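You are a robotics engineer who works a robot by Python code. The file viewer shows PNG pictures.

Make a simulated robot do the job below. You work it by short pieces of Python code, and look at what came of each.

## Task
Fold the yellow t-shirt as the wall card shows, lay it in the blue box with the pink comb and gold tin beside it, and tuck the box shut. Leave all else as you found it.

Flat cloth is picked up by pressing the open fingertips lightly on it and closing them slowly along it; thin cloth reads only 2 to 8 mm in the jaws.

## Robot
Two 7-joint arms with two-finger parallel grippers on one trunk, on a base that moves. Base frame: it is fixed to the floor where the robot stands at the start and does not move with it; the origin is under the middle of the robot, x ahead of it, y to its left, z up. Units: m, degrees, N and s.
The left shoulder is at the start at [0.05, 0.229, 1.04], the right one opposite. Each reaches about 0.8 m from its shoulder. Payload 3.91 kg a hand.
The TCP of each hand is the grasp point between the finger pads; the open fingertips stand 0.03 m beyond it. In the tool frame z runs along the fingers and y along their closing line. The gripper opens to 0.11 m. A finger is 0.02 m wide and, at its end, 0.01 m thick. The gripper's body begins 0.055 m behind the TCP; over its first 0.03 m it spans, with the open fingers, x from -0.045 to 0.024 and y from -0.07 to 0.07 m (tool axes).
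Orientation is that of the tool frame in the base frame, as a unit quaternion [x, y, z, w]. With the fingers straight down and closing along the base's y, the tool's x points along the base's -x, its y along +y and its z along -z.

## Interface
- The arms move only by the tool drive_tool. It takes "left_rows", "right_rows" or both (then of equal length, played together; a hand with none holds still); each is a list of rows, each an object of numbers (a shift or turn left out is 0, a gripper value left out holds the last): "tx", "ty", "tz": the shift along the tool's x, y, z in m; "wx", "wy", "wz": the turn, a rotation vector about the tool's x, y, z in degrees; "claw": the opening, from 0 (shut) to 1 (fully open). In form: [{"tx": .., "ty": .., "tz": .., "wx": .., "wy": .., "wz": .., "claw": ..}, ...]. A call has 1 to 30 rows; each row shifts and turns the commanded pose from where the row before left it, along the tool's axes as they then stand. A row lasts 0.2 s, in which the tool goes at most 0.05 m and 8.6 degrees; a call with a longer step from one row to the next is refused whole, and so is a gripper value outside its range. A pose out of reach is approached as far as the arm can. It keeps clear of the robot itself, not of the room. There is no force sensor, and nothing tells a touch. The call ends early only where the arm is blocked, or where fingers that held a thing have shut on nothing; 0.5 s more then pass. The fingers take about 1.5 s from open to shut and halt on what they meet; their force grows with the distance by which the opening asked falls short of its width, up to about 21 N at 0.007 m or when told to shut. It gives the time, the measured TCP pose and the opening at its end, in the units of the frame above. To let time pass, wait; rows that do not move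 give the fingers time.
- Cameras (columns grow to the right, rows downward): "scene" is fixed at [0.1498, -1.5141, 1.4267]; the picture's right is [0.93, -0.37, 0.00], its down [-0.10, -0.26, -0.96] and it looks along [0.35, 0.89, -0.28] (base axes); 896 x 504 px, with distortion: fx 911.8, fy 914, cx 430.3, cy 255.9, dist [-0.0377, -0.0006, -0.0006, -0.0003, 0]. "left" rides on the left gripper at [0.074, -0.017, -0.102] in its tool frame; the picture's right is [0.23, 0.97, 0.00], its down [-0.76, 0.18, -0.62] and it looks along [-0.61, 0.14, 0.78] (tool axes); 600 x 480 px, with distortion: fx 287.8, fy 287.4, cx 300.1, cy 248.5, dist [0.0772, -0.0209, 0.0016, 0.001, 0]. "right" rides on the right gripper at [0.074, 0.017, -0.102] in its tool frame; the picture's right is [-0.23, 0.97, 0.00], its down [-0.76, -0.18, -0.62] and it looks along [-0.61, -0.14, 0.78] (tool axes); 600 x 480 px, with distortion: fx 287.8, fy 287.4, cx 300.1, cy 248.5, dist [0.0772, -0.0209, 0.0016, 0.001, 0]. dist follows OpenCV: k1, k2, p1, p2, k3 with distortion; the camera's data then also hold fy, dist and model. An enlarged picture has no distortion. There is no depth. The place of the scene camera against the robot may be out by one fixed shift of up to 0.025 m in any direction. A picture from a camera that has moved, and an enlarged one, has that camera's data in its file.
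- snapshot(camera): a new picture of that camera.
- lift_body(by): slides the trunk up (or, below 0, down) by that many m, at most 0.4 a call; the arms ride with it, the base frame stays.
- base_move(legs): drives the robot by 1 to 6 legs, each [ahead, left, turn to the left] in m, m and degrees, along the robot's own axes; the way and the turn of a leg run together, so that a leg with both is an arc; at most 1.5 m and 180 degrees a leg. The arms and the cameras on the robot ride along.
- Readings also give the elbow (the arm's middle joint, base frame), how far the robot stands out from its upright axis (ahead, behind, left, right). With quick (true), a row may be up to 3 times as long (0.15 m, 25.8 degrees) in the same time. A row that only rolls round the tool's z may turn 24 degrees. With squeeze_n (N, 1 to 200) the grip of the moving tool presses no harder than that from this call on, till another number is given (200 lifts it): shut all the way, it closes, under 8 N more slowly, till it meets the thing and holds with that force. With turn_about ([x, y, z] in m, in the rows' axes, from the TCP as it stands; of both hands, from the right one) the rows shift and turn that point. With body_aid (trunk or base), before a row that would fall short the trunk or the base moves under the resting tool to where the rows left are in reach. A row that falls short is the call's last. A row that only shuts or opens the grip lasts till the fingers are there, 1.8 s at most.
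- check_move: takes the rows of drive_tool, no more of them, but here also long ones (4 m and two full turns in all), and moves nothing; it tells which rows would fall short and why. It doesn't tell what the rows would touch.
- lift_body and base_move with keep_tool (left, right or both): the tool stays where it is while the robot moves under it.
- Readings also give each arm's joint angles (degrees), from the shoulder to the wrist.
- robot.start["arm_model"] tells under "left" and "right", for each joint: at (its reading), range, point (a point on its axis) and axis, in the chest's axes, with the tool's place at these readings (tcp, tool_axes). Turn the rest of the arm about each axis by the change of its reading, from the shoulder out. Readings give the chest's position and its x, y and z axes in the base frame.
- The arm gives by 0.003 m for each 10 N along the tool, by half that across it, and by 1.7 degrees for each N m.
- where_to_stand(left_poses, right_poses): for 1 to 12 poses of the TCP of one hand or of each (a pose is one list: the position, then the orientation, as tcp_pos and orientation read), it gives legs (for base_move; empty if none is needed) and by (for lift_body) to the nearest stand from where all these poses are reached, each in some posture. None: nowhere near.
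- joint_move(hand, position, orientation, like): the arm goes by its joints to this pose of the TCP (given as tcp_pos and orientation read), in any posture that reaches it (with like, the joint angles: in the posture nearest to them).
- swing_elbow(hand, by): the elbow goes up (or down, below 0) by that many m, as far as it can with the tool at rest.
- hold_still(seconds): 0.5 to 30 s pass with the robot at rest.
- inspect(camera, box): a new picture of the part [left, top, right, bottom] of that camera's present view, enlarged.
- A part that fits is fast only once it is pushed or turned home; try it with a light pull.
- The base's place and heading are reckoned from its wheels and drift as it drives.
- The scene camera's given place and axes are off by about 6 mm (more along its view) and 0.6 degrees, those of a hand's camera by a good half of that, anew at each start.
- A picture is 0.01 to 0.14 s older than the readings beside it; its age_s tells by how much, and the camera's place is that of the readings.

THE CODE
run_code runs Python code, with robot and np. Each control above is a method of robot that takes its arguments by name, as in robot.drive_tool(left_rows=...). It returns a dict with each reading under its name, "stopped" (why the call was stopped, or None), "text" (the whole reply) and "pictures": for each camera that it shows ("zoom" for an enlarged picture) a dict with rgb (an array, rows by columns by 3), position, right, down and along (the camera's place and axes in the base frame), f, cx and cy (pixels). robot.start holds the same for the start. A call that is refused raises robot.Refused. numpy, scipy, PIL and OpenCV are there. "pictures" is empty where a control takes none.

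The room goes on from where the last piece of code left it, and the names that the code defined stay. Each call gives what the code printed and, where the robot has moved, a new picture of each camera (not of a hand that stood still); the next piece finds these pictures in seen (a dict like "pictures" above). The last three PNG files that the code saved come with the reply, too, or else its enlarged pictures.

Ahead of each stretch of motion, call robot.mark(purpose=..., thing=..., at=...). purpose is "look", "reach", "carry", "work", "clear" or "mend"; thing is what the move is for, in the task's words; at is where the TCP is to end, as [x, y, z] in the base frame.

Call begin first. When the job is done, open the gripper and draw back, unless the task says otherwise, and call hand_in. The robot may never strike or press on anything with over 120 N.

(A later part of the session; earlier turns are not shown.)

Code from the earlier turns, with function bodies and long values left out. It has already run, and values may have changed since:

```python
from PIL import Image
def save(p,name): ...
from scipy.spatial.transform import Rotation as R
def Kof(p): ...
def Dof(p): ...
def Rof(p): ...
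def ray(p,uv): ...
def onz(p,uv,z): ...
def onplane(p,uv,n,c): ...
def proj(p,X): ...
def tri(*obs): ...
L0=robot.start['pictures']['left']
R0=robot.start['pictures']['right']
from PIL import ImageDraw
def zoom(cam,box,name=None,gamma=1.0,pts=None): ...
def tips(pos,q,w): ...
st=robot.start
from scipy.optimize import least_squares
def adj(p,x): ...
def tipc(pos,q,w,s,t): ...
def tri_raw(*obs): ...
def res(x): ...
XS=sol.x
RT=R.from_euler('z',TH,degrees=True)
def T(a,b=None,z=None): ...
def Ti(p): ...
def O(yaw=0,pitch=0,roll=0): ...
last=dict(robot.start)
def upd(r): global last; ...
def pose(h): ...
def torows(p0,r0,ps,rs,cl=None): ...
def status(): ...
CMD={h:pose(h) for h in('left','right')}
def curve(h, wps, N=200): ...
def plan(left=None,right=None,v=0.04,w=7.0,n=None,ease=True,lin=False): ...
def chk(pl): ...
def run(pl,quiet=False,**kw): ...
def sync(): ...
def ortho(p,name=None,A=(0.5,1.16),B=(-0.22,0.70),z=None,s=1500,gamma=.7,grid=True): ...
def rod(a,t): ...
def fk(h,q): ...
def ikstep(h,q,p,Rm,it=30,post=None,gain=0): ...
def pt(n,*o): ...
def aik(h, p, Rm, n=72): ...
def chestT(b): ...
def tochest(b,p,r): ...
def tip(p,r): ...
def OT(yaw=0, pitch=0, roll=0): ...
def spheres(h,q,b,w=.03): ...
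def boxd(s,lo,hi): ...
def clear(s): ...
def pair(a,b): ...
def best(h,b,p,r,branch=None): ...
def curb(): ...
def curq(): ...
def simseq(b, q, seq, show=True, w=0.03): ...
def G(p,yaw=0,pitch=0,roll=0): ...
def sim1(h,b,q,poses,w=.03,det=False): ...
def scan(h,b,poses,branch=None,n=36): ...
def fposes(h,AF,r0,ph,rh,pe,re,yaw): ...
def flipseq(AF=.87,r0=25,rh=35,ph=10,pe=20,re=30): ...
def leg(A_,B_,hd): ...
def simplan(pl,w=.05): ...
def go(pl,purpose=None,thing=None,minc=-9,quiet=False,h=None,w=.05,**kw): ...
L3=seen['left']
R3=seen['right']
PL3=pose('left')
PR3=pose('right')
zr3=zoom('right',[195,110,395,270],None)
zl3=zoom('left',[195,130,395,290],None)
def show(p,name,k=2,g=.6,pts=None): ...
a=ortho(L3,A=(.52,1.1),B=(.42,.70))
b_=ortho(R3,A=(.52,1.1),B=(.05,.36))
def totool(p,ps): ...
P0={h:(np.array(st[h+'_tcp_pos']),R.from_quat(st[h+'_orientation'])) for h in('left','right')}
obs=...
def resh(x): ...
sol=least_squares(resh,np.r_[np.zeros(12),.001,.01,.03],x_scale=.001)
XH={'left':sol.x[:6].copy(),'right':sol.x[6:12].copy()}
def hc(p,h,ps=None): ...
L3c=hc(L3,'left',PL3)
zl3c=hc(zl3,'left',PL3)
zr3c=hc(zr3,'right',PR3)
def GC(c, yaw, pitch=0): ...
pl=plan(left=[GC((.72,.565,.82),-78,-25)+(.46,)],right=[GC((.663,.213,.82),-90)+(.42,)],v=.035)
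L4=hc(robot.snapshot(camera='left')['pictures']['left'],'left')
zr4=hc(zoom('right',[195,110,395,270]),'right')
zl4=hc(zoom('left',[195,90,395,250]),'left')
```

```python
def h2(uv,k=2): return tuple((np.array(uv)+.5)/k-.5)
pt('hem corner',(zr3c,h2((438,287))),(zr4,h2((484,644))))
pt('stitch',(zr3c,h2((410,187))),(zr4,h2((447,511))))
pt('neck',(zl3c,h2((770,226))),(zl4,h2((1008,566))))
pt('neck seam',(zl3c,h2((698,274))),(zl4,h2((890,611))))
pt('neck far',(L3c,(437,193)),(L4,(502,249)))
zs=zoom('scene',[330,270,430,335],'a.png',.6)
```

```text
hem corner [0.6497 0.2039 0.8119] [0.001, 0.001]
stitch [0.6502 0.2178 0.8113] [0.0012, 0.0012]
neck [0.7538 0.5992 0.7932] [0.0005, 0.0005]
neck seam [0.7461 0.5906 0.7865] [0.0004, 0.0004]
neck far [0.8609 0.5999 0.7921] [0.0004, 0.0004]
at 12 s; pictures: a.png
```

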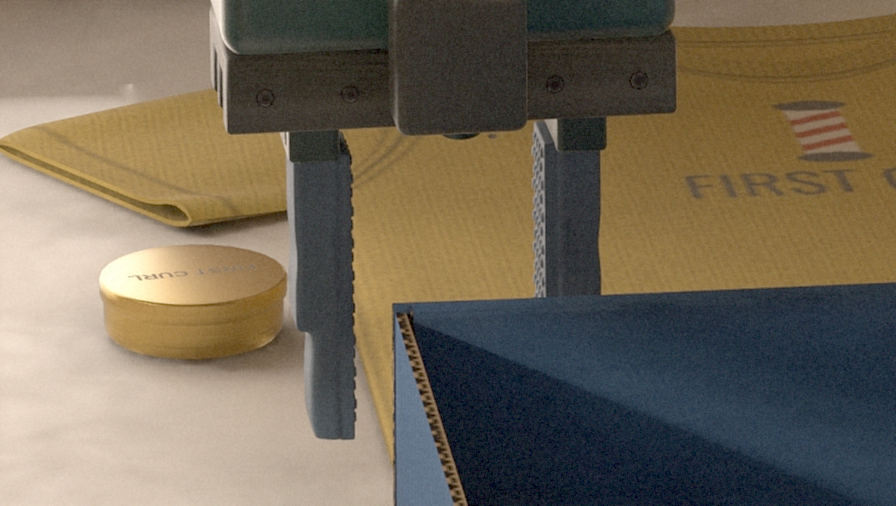

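```python
def shift(d,cl=None,n=1,quiet=True,**kw):
    pl={}
    for h,v in d.items():
        p,r=CMD[h]; ps=[p+T(v)*(i+1)/n for i in range(n)]; rs=[r]*n
        c=None if cl is None or h not in cl else [cl[h]]*n
        pl[h]=(torows(p,r,ps,rs,c),ps,rs)
    return run(pl,quiet=quiet,**kw)
def ez(h): return (pose(h)[0]-CMD[h][0])[2]
e0={h:ez(h) for h in CMD}; zc={'left':.82,'right':.82}; done={}
steps=[{'left':.012,'right':.008}]+[{'left':.004,'right':.004}]*5
for s in steps:
    d={h:(0,0,-s[h]) for h in s if h not in done}
    if not d: break
    shift(d)
    for h in d:
        zc[h]-=s[h]; print('   ',h,round(zc[h],4),'meas tcp z',last[h+'_tcp_pos'][2],'rel',round((ez(h)-e0[h])*1000,1),last['chest position'][2])
        if ez(h)-e0[h]>.0012: done[h]=zc[h]
    if min(zc[h] for h in d)<.7965: break
print(done)
zs=zoom('scene',[330,270,430,335],'a.png',.6)
```

```text
left err mm [-0.7  0.9  1.2] deg 0.2
right err mm [-0.  -0.   0.1] deg 0.2
    left 0.808 meas tcp z 0.8402 rel 0.7 1.1199
    right 0.812 meas tcp z 0.8421 rel 0.3 1.1199
left err mm [-0.   0.9  0.8] deg 0.2
right err mm [-0.2  0.   0.2] deg 0.3
    left 0.804 meas tcp z 0.8358 rel 0.3 1.1199
    right 0.808 meas tcp z 0.8382 rel 0.4 1.1199
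left err mm [0.  1.2 0.9] deg 0.2
right err mm [-0.2  0.1  1. ] deg 0.4
    left 0.8 meas tcp z 0.8319 rel 0.4 1.1199
    right 0.804 meas tcp z 0.835 rel 1.2 1.1199
left err mm [-0.1  1.1  3.1] deg 0.5
right err mm [-0.2  0.2  4.4] deg 0.7
    left 0.796 meas tcp z 0.8301 rel 2.6 1.12
    right 0.8 meas tcp z 0.8344 rel 4.6 1.12
{'left': 0.7959999999999999, 'right': 0.7999999999999999}
at 14 s; pictures: scene, right, left, a.png
```

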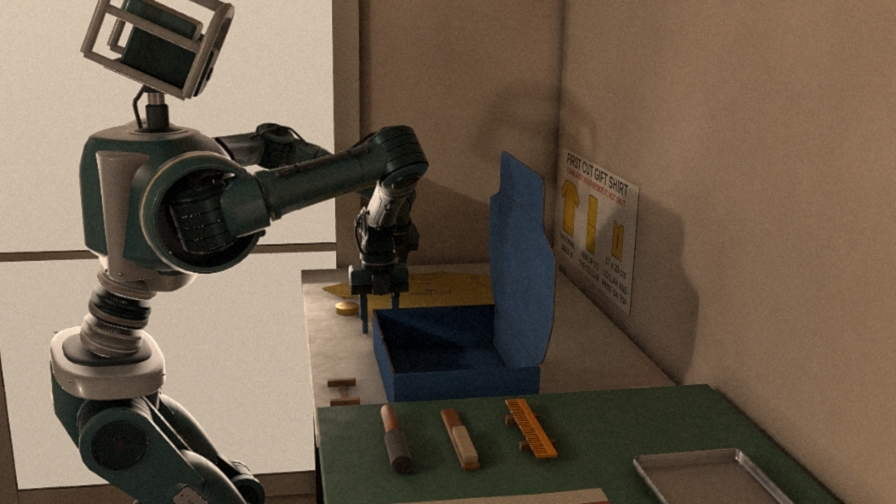

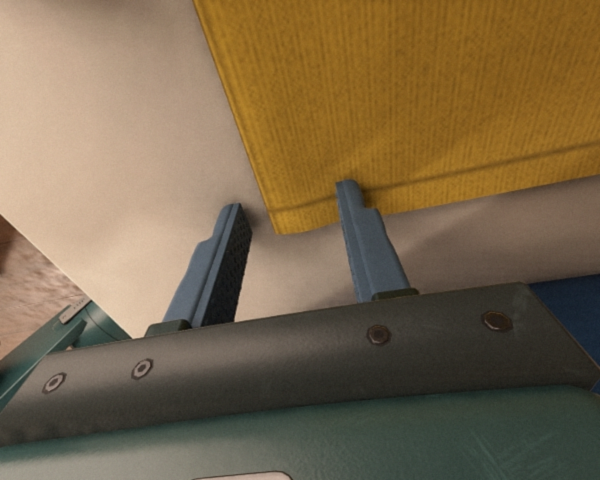

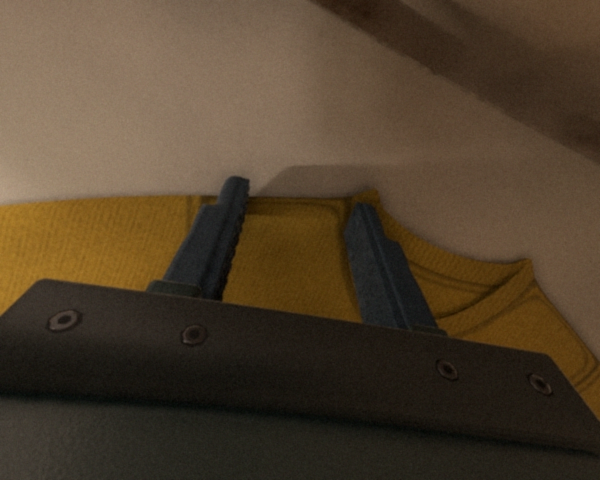

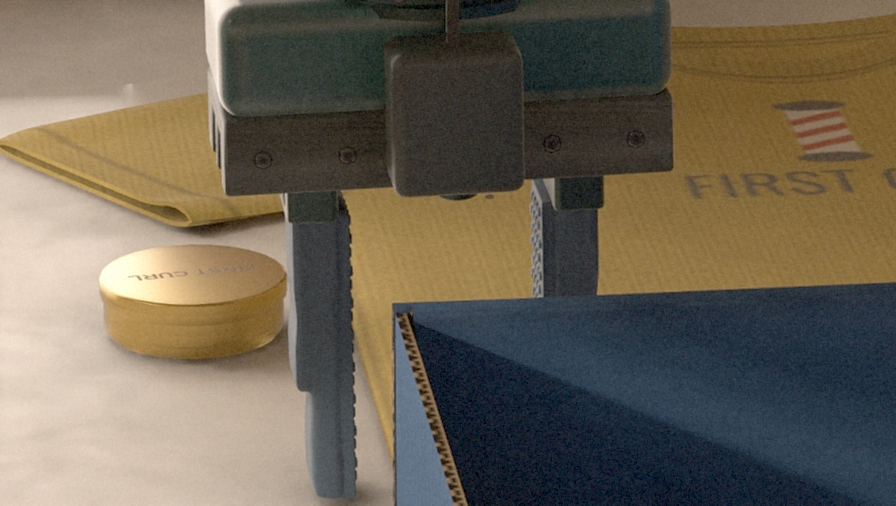

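```python
def pinch(hs,dz=None,step=.055,hold=2,to=0.0,**kw):
    pl={}; c0={h:last[h+'_gripper_width']/.11 for h in hs}; n=int(np.ceil((max(c0.values())-to)/step))
    for h in hs:
        p,r=CMD[h]; ps=[p+np.array([0,0,(dz or {}).get(h,0)])]*(n+hold); rs=[r]*(n+hold)
        cl=[c0[h]+(to-c0[h])*min(1,(i+1)/n) for i in range(n+hold)]
        pl[h]=(torows(p,r,ps,rs,cl),ps,rs)
    return run(pl,**kw)
robot.mark(purpose='work',thing='yellow t-shirt',at=CMD['right'][0].tolist())
pinch(['left','right'],dz={'left':.0005,'right':.0025})
zr=zoom('right',[195,110,395,270],'a.png',.6); zl=zoom('left',[195,110,395,270],'b.png',.45)
```

```text
left err mm [0.6 0.4 2.9] deg 0.3
right err mm [ 0.9 -0.   2.5] deg 0.3
left tcp [0.7215 0.561  0.8304] z [-0.08  0.41 -0.91] y [0.98 0.21 0.01] w 0.0036 elb [0.464 0.533 1.115] q [90.9, 29.0, -116.8, 63.6, 80.4, -79.4, -56.7]
right tcp [0.6639 0.213  0.835 ] z [-0.  0. -1.] y [ 1.  0. -0.] w 0.0036 elb [ 0.665 -0.039  1.188] q [104.9, 5.6, -126.1, 92.8, -73.9, 55.8, 4.5]
t 18.1 base [0.2589 0.0882] 4.5 chest z 1.1199 out [0.64, 0.3, 0.44, 0.31] stopped None
at 18 s; pictures: scene, right, left, a.png, b.png
```

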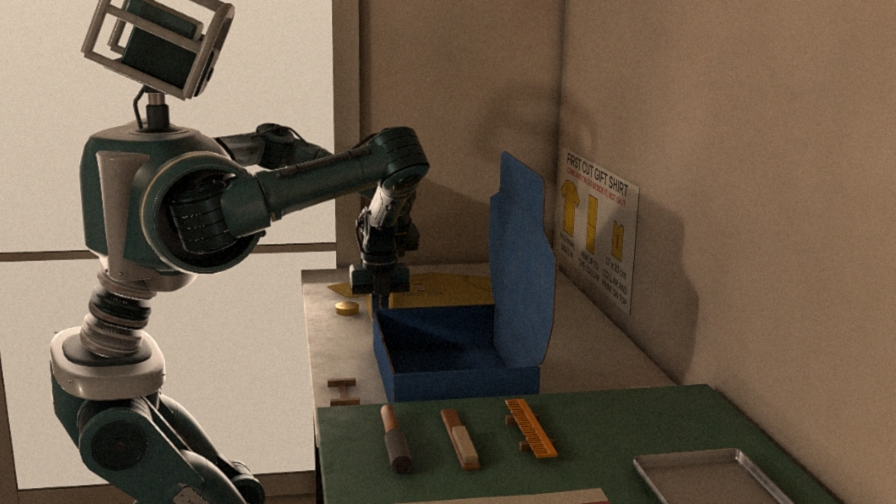

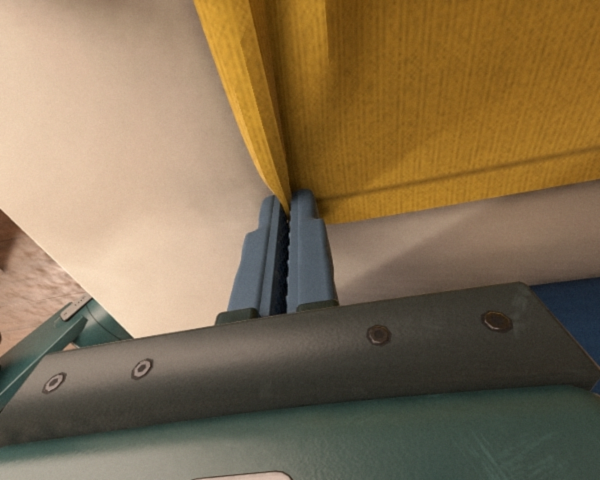

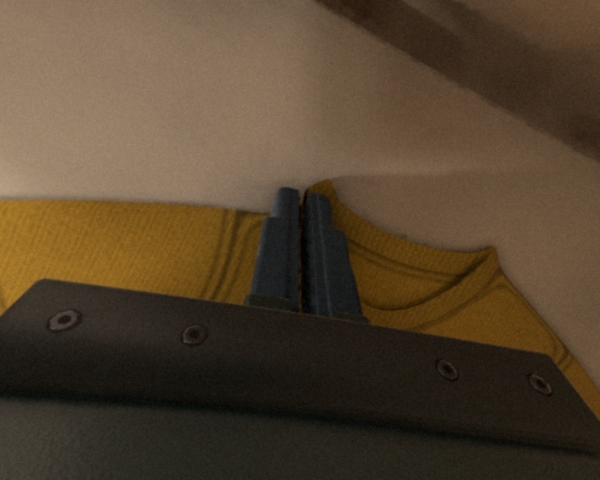

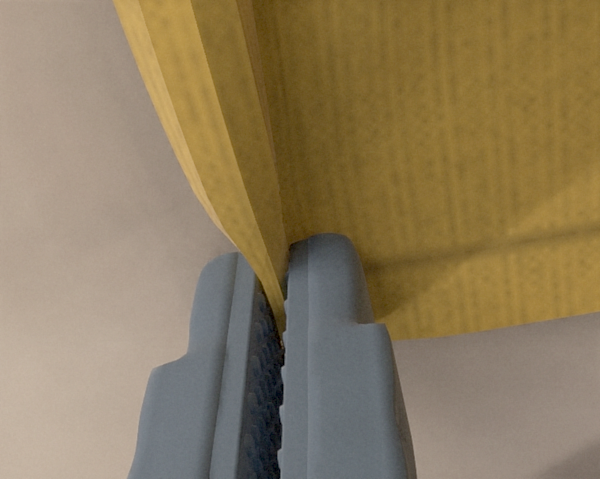

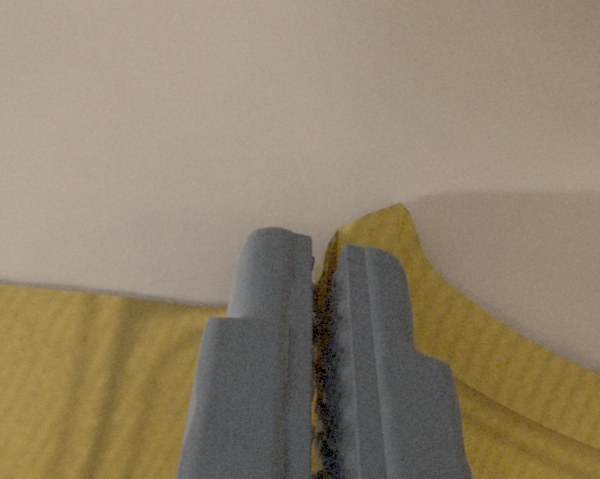

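```python
def GT(c,r): return tip(c,r),r
pl=plan(left=[GT((.705,.572,.95),O(-82,-33)),GT((.66,.572,1.07),O(-86,-40)),GT((.57,.572,1.12),O(-90,-45))],
        right=[G((.70,.217,1.005),-90,3,8),G((.66,.217,1.128),-90,6,15),G((.57,.217,1.178),-90,10,20)],v=.033)
go(pl,'work','yellow t-shirt',minc=.012,w=.004)
```

```text
sim {'lwall': 0.039, 'rbox': 0.044} {'left': ([136, 49, -117, 110, 81, -114, -62], [0.32, 0.58, 1.27]), 'right': ([145, 22, -97, 105, -50, 73, 8], [0.57, -0.16, 1.36])}
16 rows: every row is in reach
left err mm [-0.2  0.8  1.3] deg 0.0
right err mm [0.1 0.5 0.3] deg 0.4
left tcp [0.5698 0.5515 1.1425] z [-0.    0.71 -0.71] y [ 1. -0. -0.] w 0.0036 elb [0.314 0.574 1.285] q [140.8, 47.7, -123.5, 110.6, 83.8, -110.9, -61.5]
right tcp [0.5652 0.2073 1.2061] z [ 0.16  0.34 -0.93] y [ 0.99 -0.    0.17] w 0.0036 elb [ 0.566 -0.155  1.361] q [144.8, 21.4, -97.0, 105.1, -50.1, 73.1, 8.3]
t 21.8 base [0.2589 0.0882] 4.5 chest z 1.1205 out [0.48, 0.3, 0.52, 0.38] stopped None
at 22 s; pictures: scene, right, left
```

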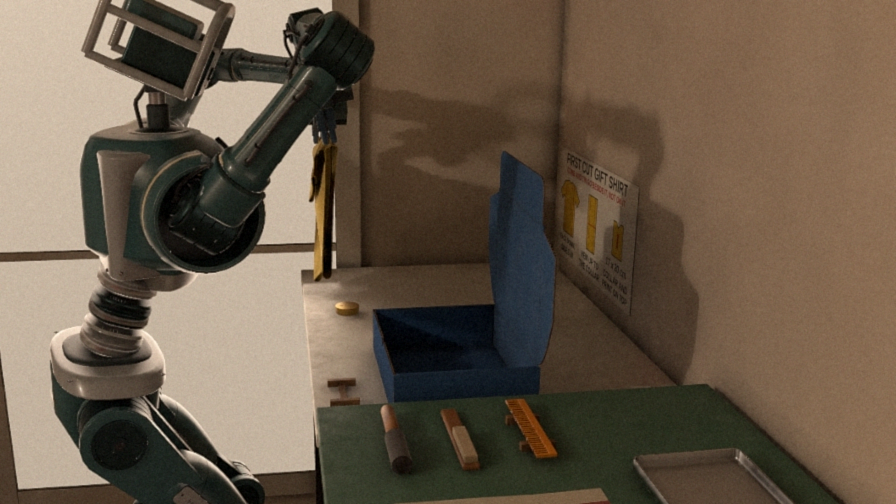

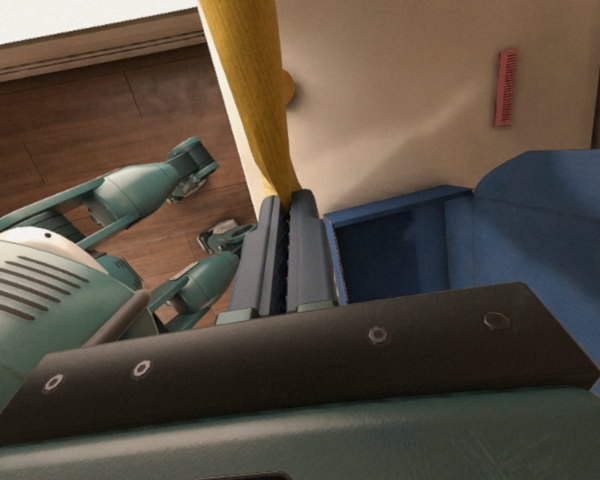

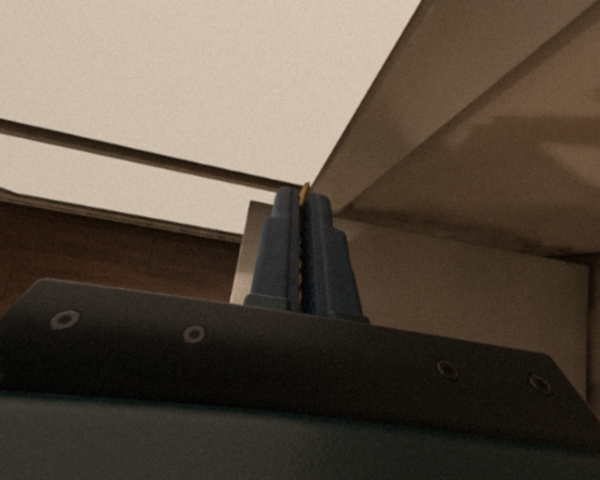

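```python
z=zoom('scene',[270,120,390,300],None); show(z,'a.png',2,.6); za=adj(z,XS)
print(Ti(pose('left')[0]),proj(za,[T(.57,.572,1.12),T(.57,.217,1.178),T(.57,.495,.80),T(.57,.495,.82),T(.57,.2,.9)])*2)
```

```text
[0.5698 0.5515 1.1425] [[821.3374 114.4317]
 [865.2766 105.7842]
 [852.707  951.0248]
 [851.3717 902.7813]
 [889.2036 939.7447]]
at 24 s; pictures: a.png
```

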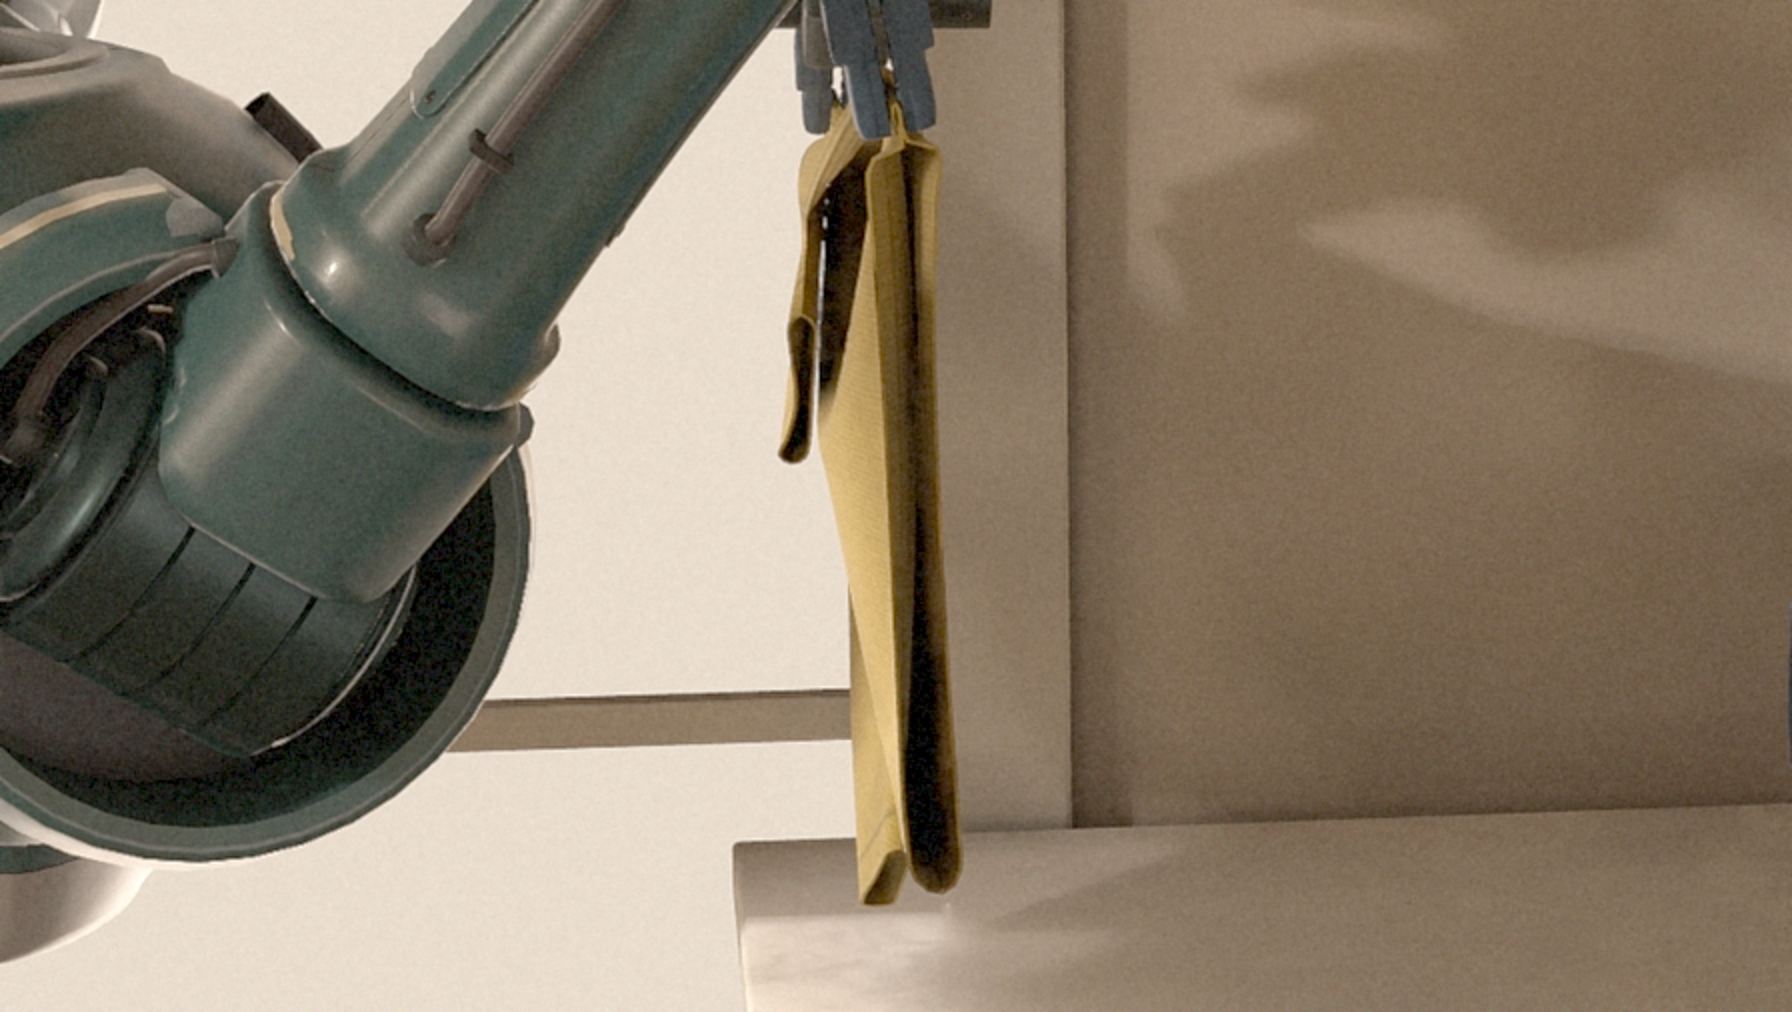

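```python
def layplan(rr,rp=32):
  return plan(left=[G((.595,.572,1.08),-90,0,44),G((.69,.572,.99),-90,6,38),G((.79,.572,.892),-90,12,32),G((.86,.572,.818),-90,16,27),G((.865,.572,.812),-90,16,26)],
        right=[G((.595,.217,1.138),-90,12,18),G((.69,.217,1.048),-90,20,10),G((.79,.217,.95),-90,rp-4,rr/2),G((.875,.217,.86),-90,rp,rr),G((.86,.217,.835),-90,rp-3,rr)],v=.03)
for rr,rp in((0,32),(-8,32),(-14,28),(-8,40)): print(rr,rp); simplan(layplan(rr,rp),.004)
```

```text
0 32
sim {'lwall': 0.046, 'rlid': -0.015, 'rbox': 0.045} {'left': ([83, 8, -115, 22, 83, -60, -79], [0.52, 0.44, 1.08]), 'right': ([106, 1, -136, 73, -92, 51, 4], [0.66, -0.02, 1.19])}
-8 32
sim {'lwall': 0.046, 'rlid': -0.003} {'left': ([83, 8, -115, 22, 83, -60, -79], [0.52, 0.44, 1.08]), 'right': ([104, -5, -136, 65, -87, 59, 1], [0.65, 0.01, 1.18])}
-14 28
sim {'lwall': 0.046, 'rlid': 0.005} {'left': ([83, 8, -115, 22, 83, -60, -79], [0.52, 0.44, 1.08]), 'right': ([100, -9, -135, 54, -81, 68, -8], [0.64, 0.03, 1.16])}
-8 40
sim {'lwall': 0.046, 'rlid': 0.007} {'left': ([83, 8, -115, 22, 83, -60, -79], [0.52, 0.44, 1.08]), 'right': ([106, -7, -141, 71, -95, 58, 13], [0.64, 0.02, 1.19])}
at 24 s; pictures: none, as the robot has not moved
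```

```python
R5=hc(robot.snapshot(camera='right')['pictures']['right'],'right')
zq=hc(zoom('right',[300,120,600,330],'a.png',.6),'right')
ortho(R5,'b.png',A=(.55,1.1),B=(0,.45),z=.805)
print('BL',Ti(onz(R5,(472,190),.885)),'FL',Ti(onz(R5,(324,215),.885)))
for uv in((480,180),(505,161),(530,150),(595,150)): print(Ti(onplane(R5,uv,T(1,0,0),.872)))
def spheres(h,q,b,w=.03):
    pc,Rc,P,A=fk(h,q); M,o=chestT(b); out=[]
    for t in np.linspace(0,1,7): out.append(np.r_[P[1]+(P[3]-P[1])*t,.055])
    for t in np.linspace(.12,1,8): out.append(np.r_[P[3]+(P[5]-P[3])*t,.048-.010*t])
    sg=-1 if h=='left' else 1
    hp=[(0,0,-.15,.035),(0,0,-.12,.035),(.078,sg*.017,-.108,.026),(.05,sg*.01,-.125,.015)]
    for x in(-.013,.013):
        for y in(-.06,-.04,-.02,0,.02,.04,.06):
            for z in(-.066,-.085,-.104): hp.append((x,y,z,.012))
    for y in(-.012,.012):
        for z in(-.066,-.09): hp.append((-.034,y,z,.012))
    for s in(-1,1):
        for z in(-.04,-.02,0,.02): hp.append((0,s*(w/2+.006),z,.01))
    hp=np.array(hp); out=np.vstack([np.array(out),np.c_[pc+hp[:,:3]@Rc.T,hp[:,3]]]); out[:,:3]=out[:,:3]@M.T+o; return out
for rr,rp in((0,32),(-8,32),(-14,28),(-8,40),(-14,35)): print(rr,rp); simplan(layplan(rr,rp),.004)
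```

```text
BL [0.8575 0.1275 0.885 ] FL [0.6236 0.144  0.885 ]
[0.872  0.1394 0.8823]
[0.872  0.1684 0.9317]
[0.872  0.1815 0.9704]
[0.872  0.1792 1.0437]
0 32
sim {'lwall': 0.046, 'rlid': 0.005} {'left': ([83, 8, -115, 22, 83, -60, -79], [0.52, 0.44, 1.08]), 'right': ([106, 1, -136, 73, -92, 51, 4], [0.66, -0.02, 1.19])}
-8 32
sim {'lwall': 0.046, 'rlid': 0.018} {'left': ([83, 8, -115, 22, 83, -60, -79], [0.52, 0.44, 1.08]), 'right': ([104, -5, -136, 65, -87, 59, 1], [0.65, 0.01, 1.18])}
-14 28
sim {'lwall': 0.046, 'rlid': 0.026} {'left': ([83, 8, -115, 22, 83, -60, -79], [0.52, 0.44, 1.08]), 'right': ([100, -9, -135, 54, -81, 68, -8], [0.64, 0.03, 1.16])}
-8 40
sim {'lwall': 0.046, 'rlid': 0.021} {'left': ([83, 8, -115, 22, 83, -60, -79], [0.52, 0.44, 1.08]), 'right': ([106, -7, -141, 71, -95, 58, 13], [0.64, 0.02, 1.19])}
-14 35
sim {'lwall': 0.046, 'rlid': 0.028} {'left': ([83, 8, -115, 22, 83, -60, -79], [0.52, 0.44, 1.08]), 'right': ([102, -10, -139, 60, -87, 65, 2], [0.64, 0.04, 1.17])}
at 24 s; pictures: a.png, b.png
```

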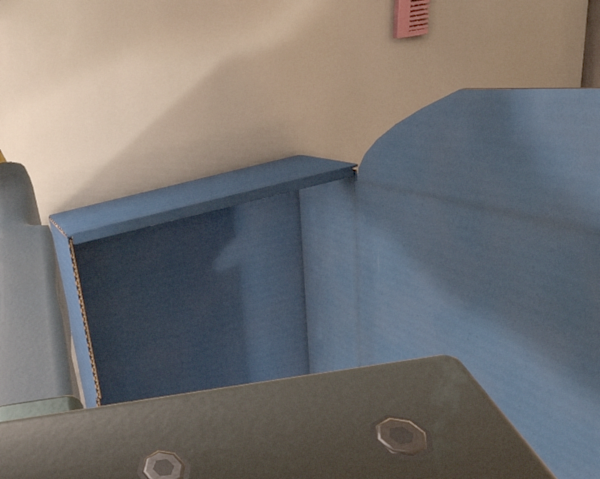

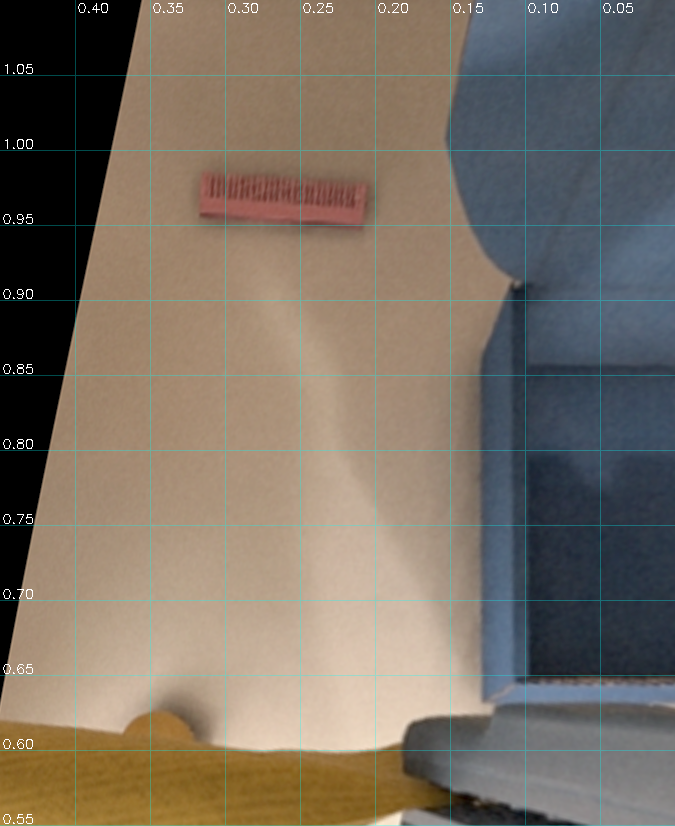

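```python
pl=plan(left=[G((.595,.572,1.08),-90,0,44),G((.69,.572,.99),-90,6,38),G((.79,.572,.892),-90,12,31),G((.858,.572,.818),-90,17,25),G((.862,.572,.812),-90,17,24)],
        right=[G((.59,.217,1.140),-90,12,18),G((.685,.217,1.05),-90,20,8),G((.785,.217,.953),-90,28,-6),G((.87,.217,.865),-90,32,-13),G((.855,.217,.84),-90,29,-13)],v=.03)
go(pl,'work','yellow t-shirt',minc=.015,w=.004)
z=zoom('scene',[300,250,520,340],None); show(z,'a.png',2,.6)
```

```text
sim {'lwall': 0.046, 'rlid': 0.026} {'left': ([85, 11, -115, 29, 83, -59, -77], [0.51, 0.45, 1.08]), 'right': ([103, -8, -137, 61, -84, 65, -1], [0.64, 0.03, 1.18])}
18 rows: every row is in reach
left err mm [0.2 1.  0.8] deg 0.2
right err mm [-0.2 -0.7 -0.4] deg 0.2
left tcp [0.8542 0.5608 0.839 ] z [ 0.27  0.41 -0.87] y [ 0.96 -0.    0.29] w 0.0036 elb [0.515 0.454 1.084] q [84.7, 11.5, -114.2, 28.5, 82.5, -58.9, -77.1]
right tcp [0.8407 0.2231 0.8652] z [ 0.47 -0.22 -0.85] y [ 0.87 -0.    0.49] w 0.0036 elb [0.653 0.012 1.156] q [98.8, -4.1, -127.0, 61.3, -94.8, 71.0, -0.6]
t 28.3 base [0.2589 0.0882] 4.5 chest z 1.1205 out [0.75, 0.3, 0.34, 0.3] stopped None
at 28 s; pictures: scene, right, left, a.png
```

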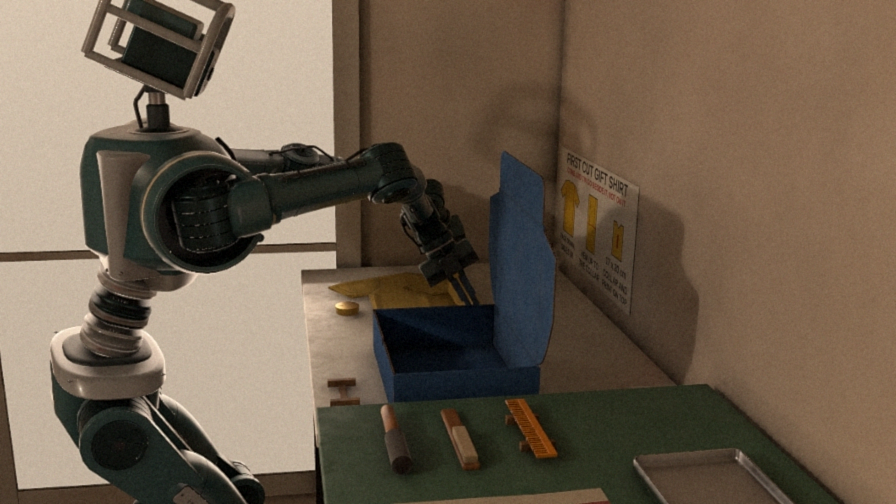

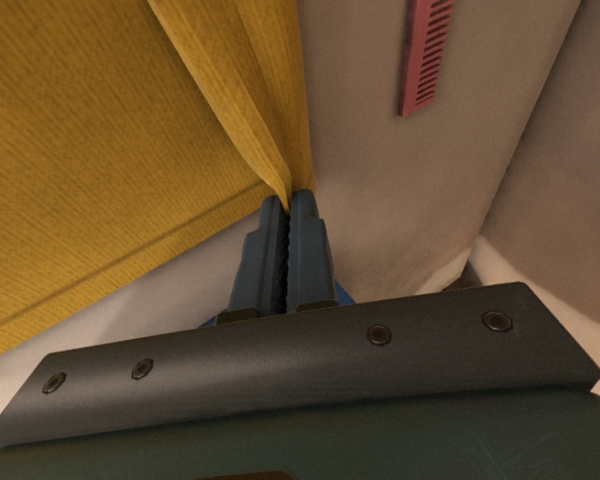

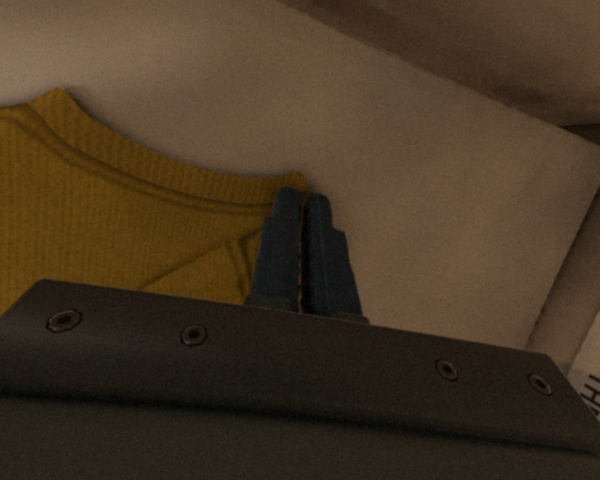

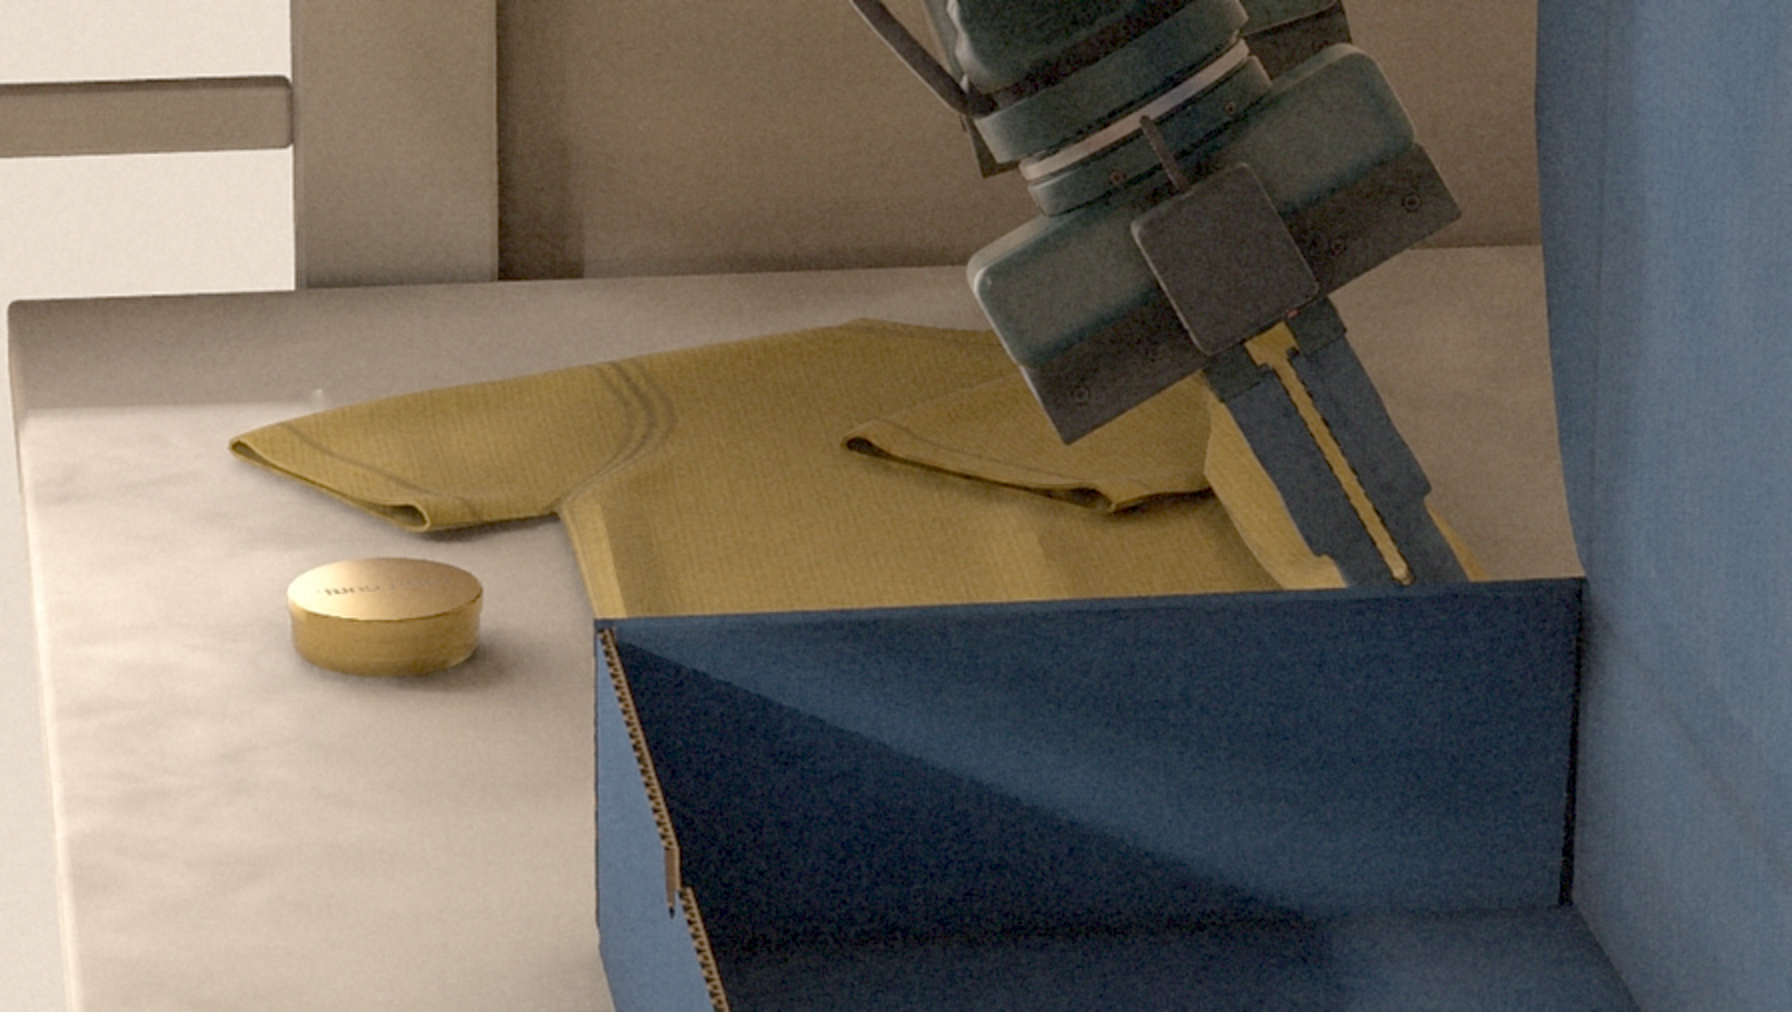

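```python
pl=plan(left=[G((.864,.572,.812),-90,18,24),G((.868,.572,.814),-90,19,24)+(.2,),G((.882,.572,.822),-90,23,24),G((.87,.57,.87),-90,22,25)],
        right=[G((.862,.217,.824),-90,26,-13),G((.848,.217,.826),-90,24,-13)+(.33,),G((.838,.217,.836),-90,24,-13),G((.80,.22,.89),-90,22,-10)],v=.016)
go(pl,'clear','yellow t-shirt',minc=.012,w=.03)
z=zoom('scene',[300,250,520,340],None); show(z,'a.png',2,.6)
```

```text
sim {'rlid': 0.027} {'left': ([92, 17, -116, 42, 79, -59, -68], [0.5, 0.48, 1.12]), 'right': ([107, 1, -121, 74, -88, 75, 0], [0.66, -0.02, 1.2])}
9 rows: every row is in reach
left err mm [-0.1  1.7  1.4] deg 0.4
right err mm [-0.5  0.1  0.8] deg 0.3
left tcp [0.8597 0.5591 0.8966] z [ 0.34  0.43 -0.84] y [ 0.93 -0.    0.38] w 0.0216 elb [0.501 0.483 1.122] q [92.0, 17.4, -114.1, 42.1, 77.6, -60.1, -68.1]
right tcp [0.7884 0.2253 0.9182] z [ 0.37 -0.18 -0.91] y [ 0.93 -0.    0.38] w 0.0368 elb [ 0.656 -0.015  1.198] q [106.4, 1.0, -120.2, 74.2, -88.3, 76.0, 0.6]
t 30.6 base [0.2589 0.0882] 4.5 chest z 1.1205 out [0.75, 0.3, 0.37, 0.3] stopped None
at 31 s; pictures: scene, right, left, a.png
```

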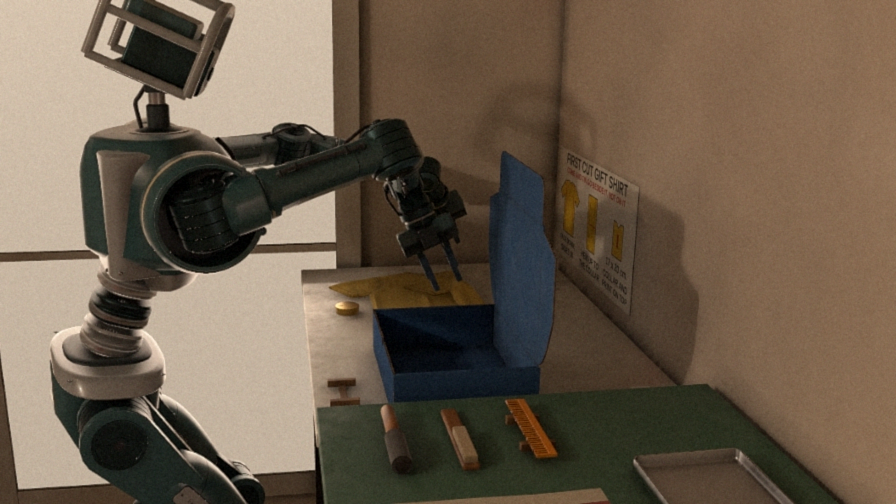

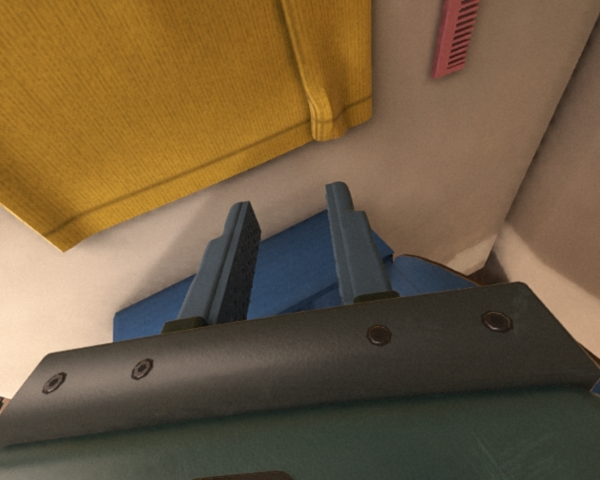

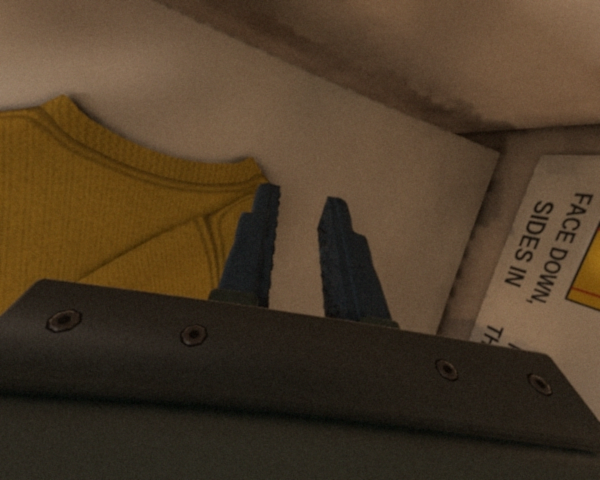

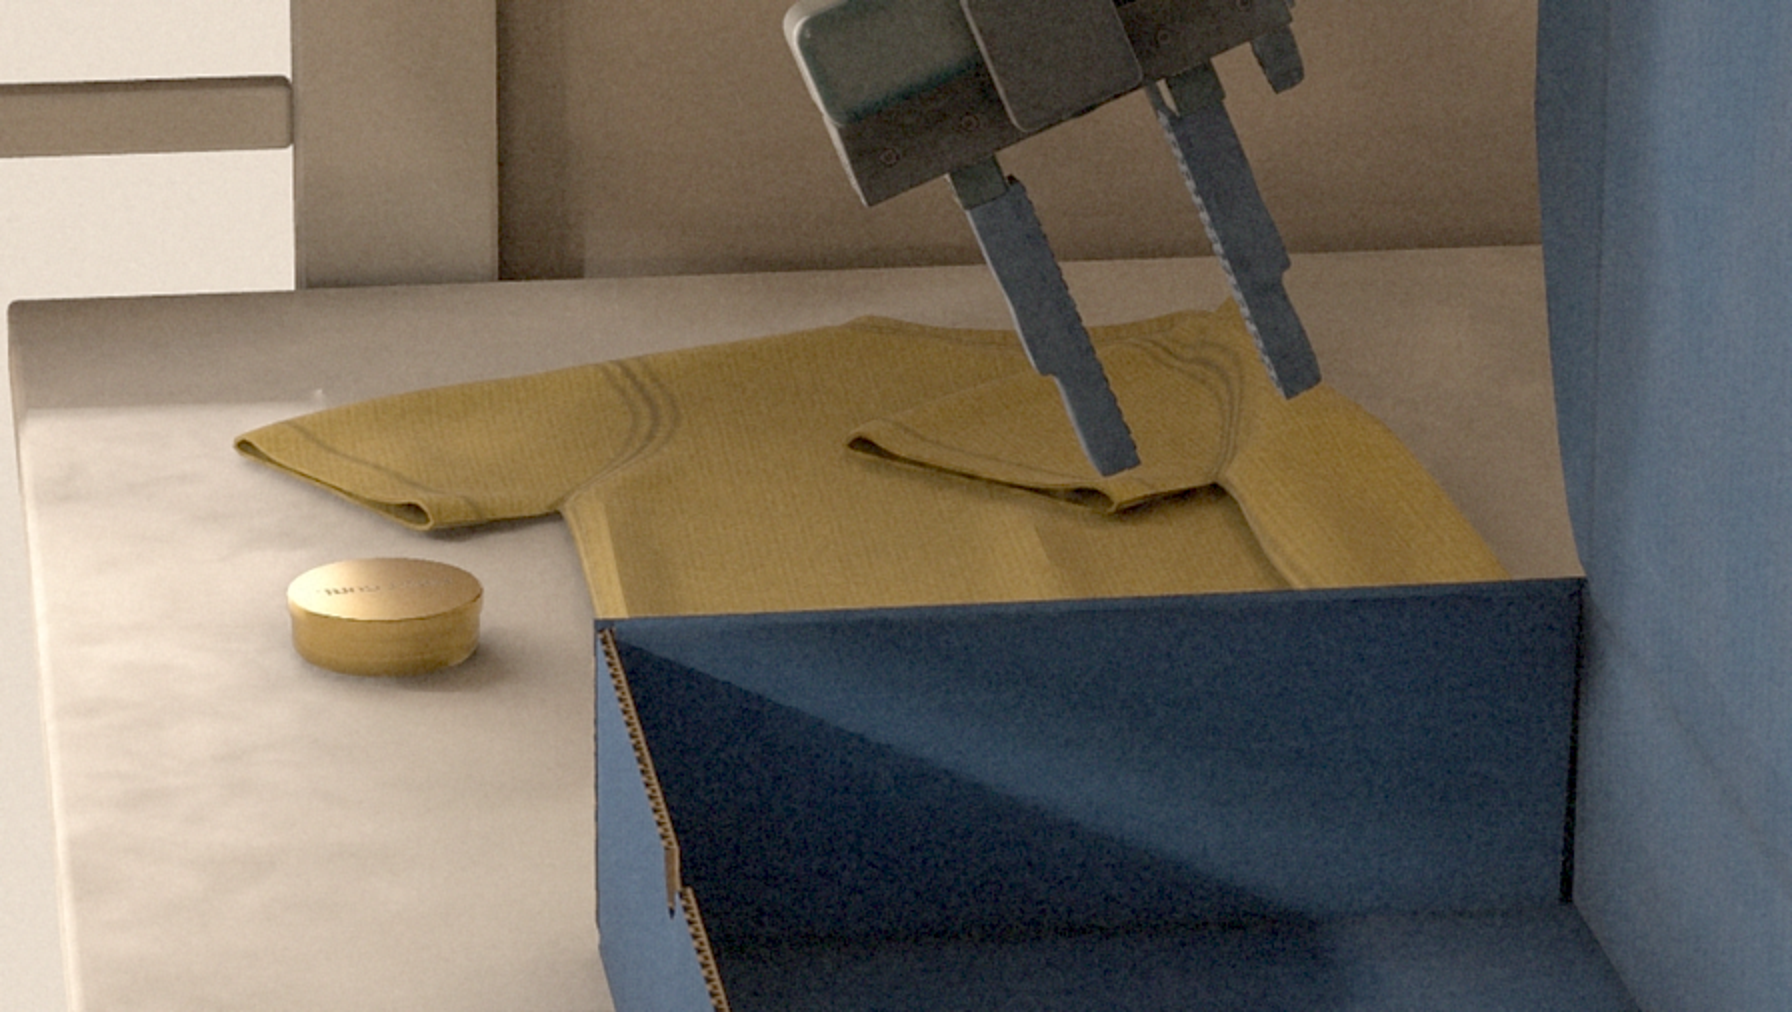

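```python
def snap(h): return hc(robot.snapshot(camera=h)['pictures'][h],h)
L6=snap('left');R6=snap('right')
a=ortho(L6,A=(.52,1.02),B=(.42,.68),s=1800,z=.803); b_=ortho(R6,A=(.52,1.02),B=(.1,.45),s=1800,z=.808); Image.fromarray(np.hstack([a,b_])).save('b.png')
zS=adj(z,XS); ortho(zS,'c.png',A=(.52,1.02),B=(.1,.68),s=1800,z=.803,gamma=.6)
zoom('right',[260,40,400,170],'a.png',.7);
```

```text
at 31 s; pictures: b.png, c.png, a.png
```

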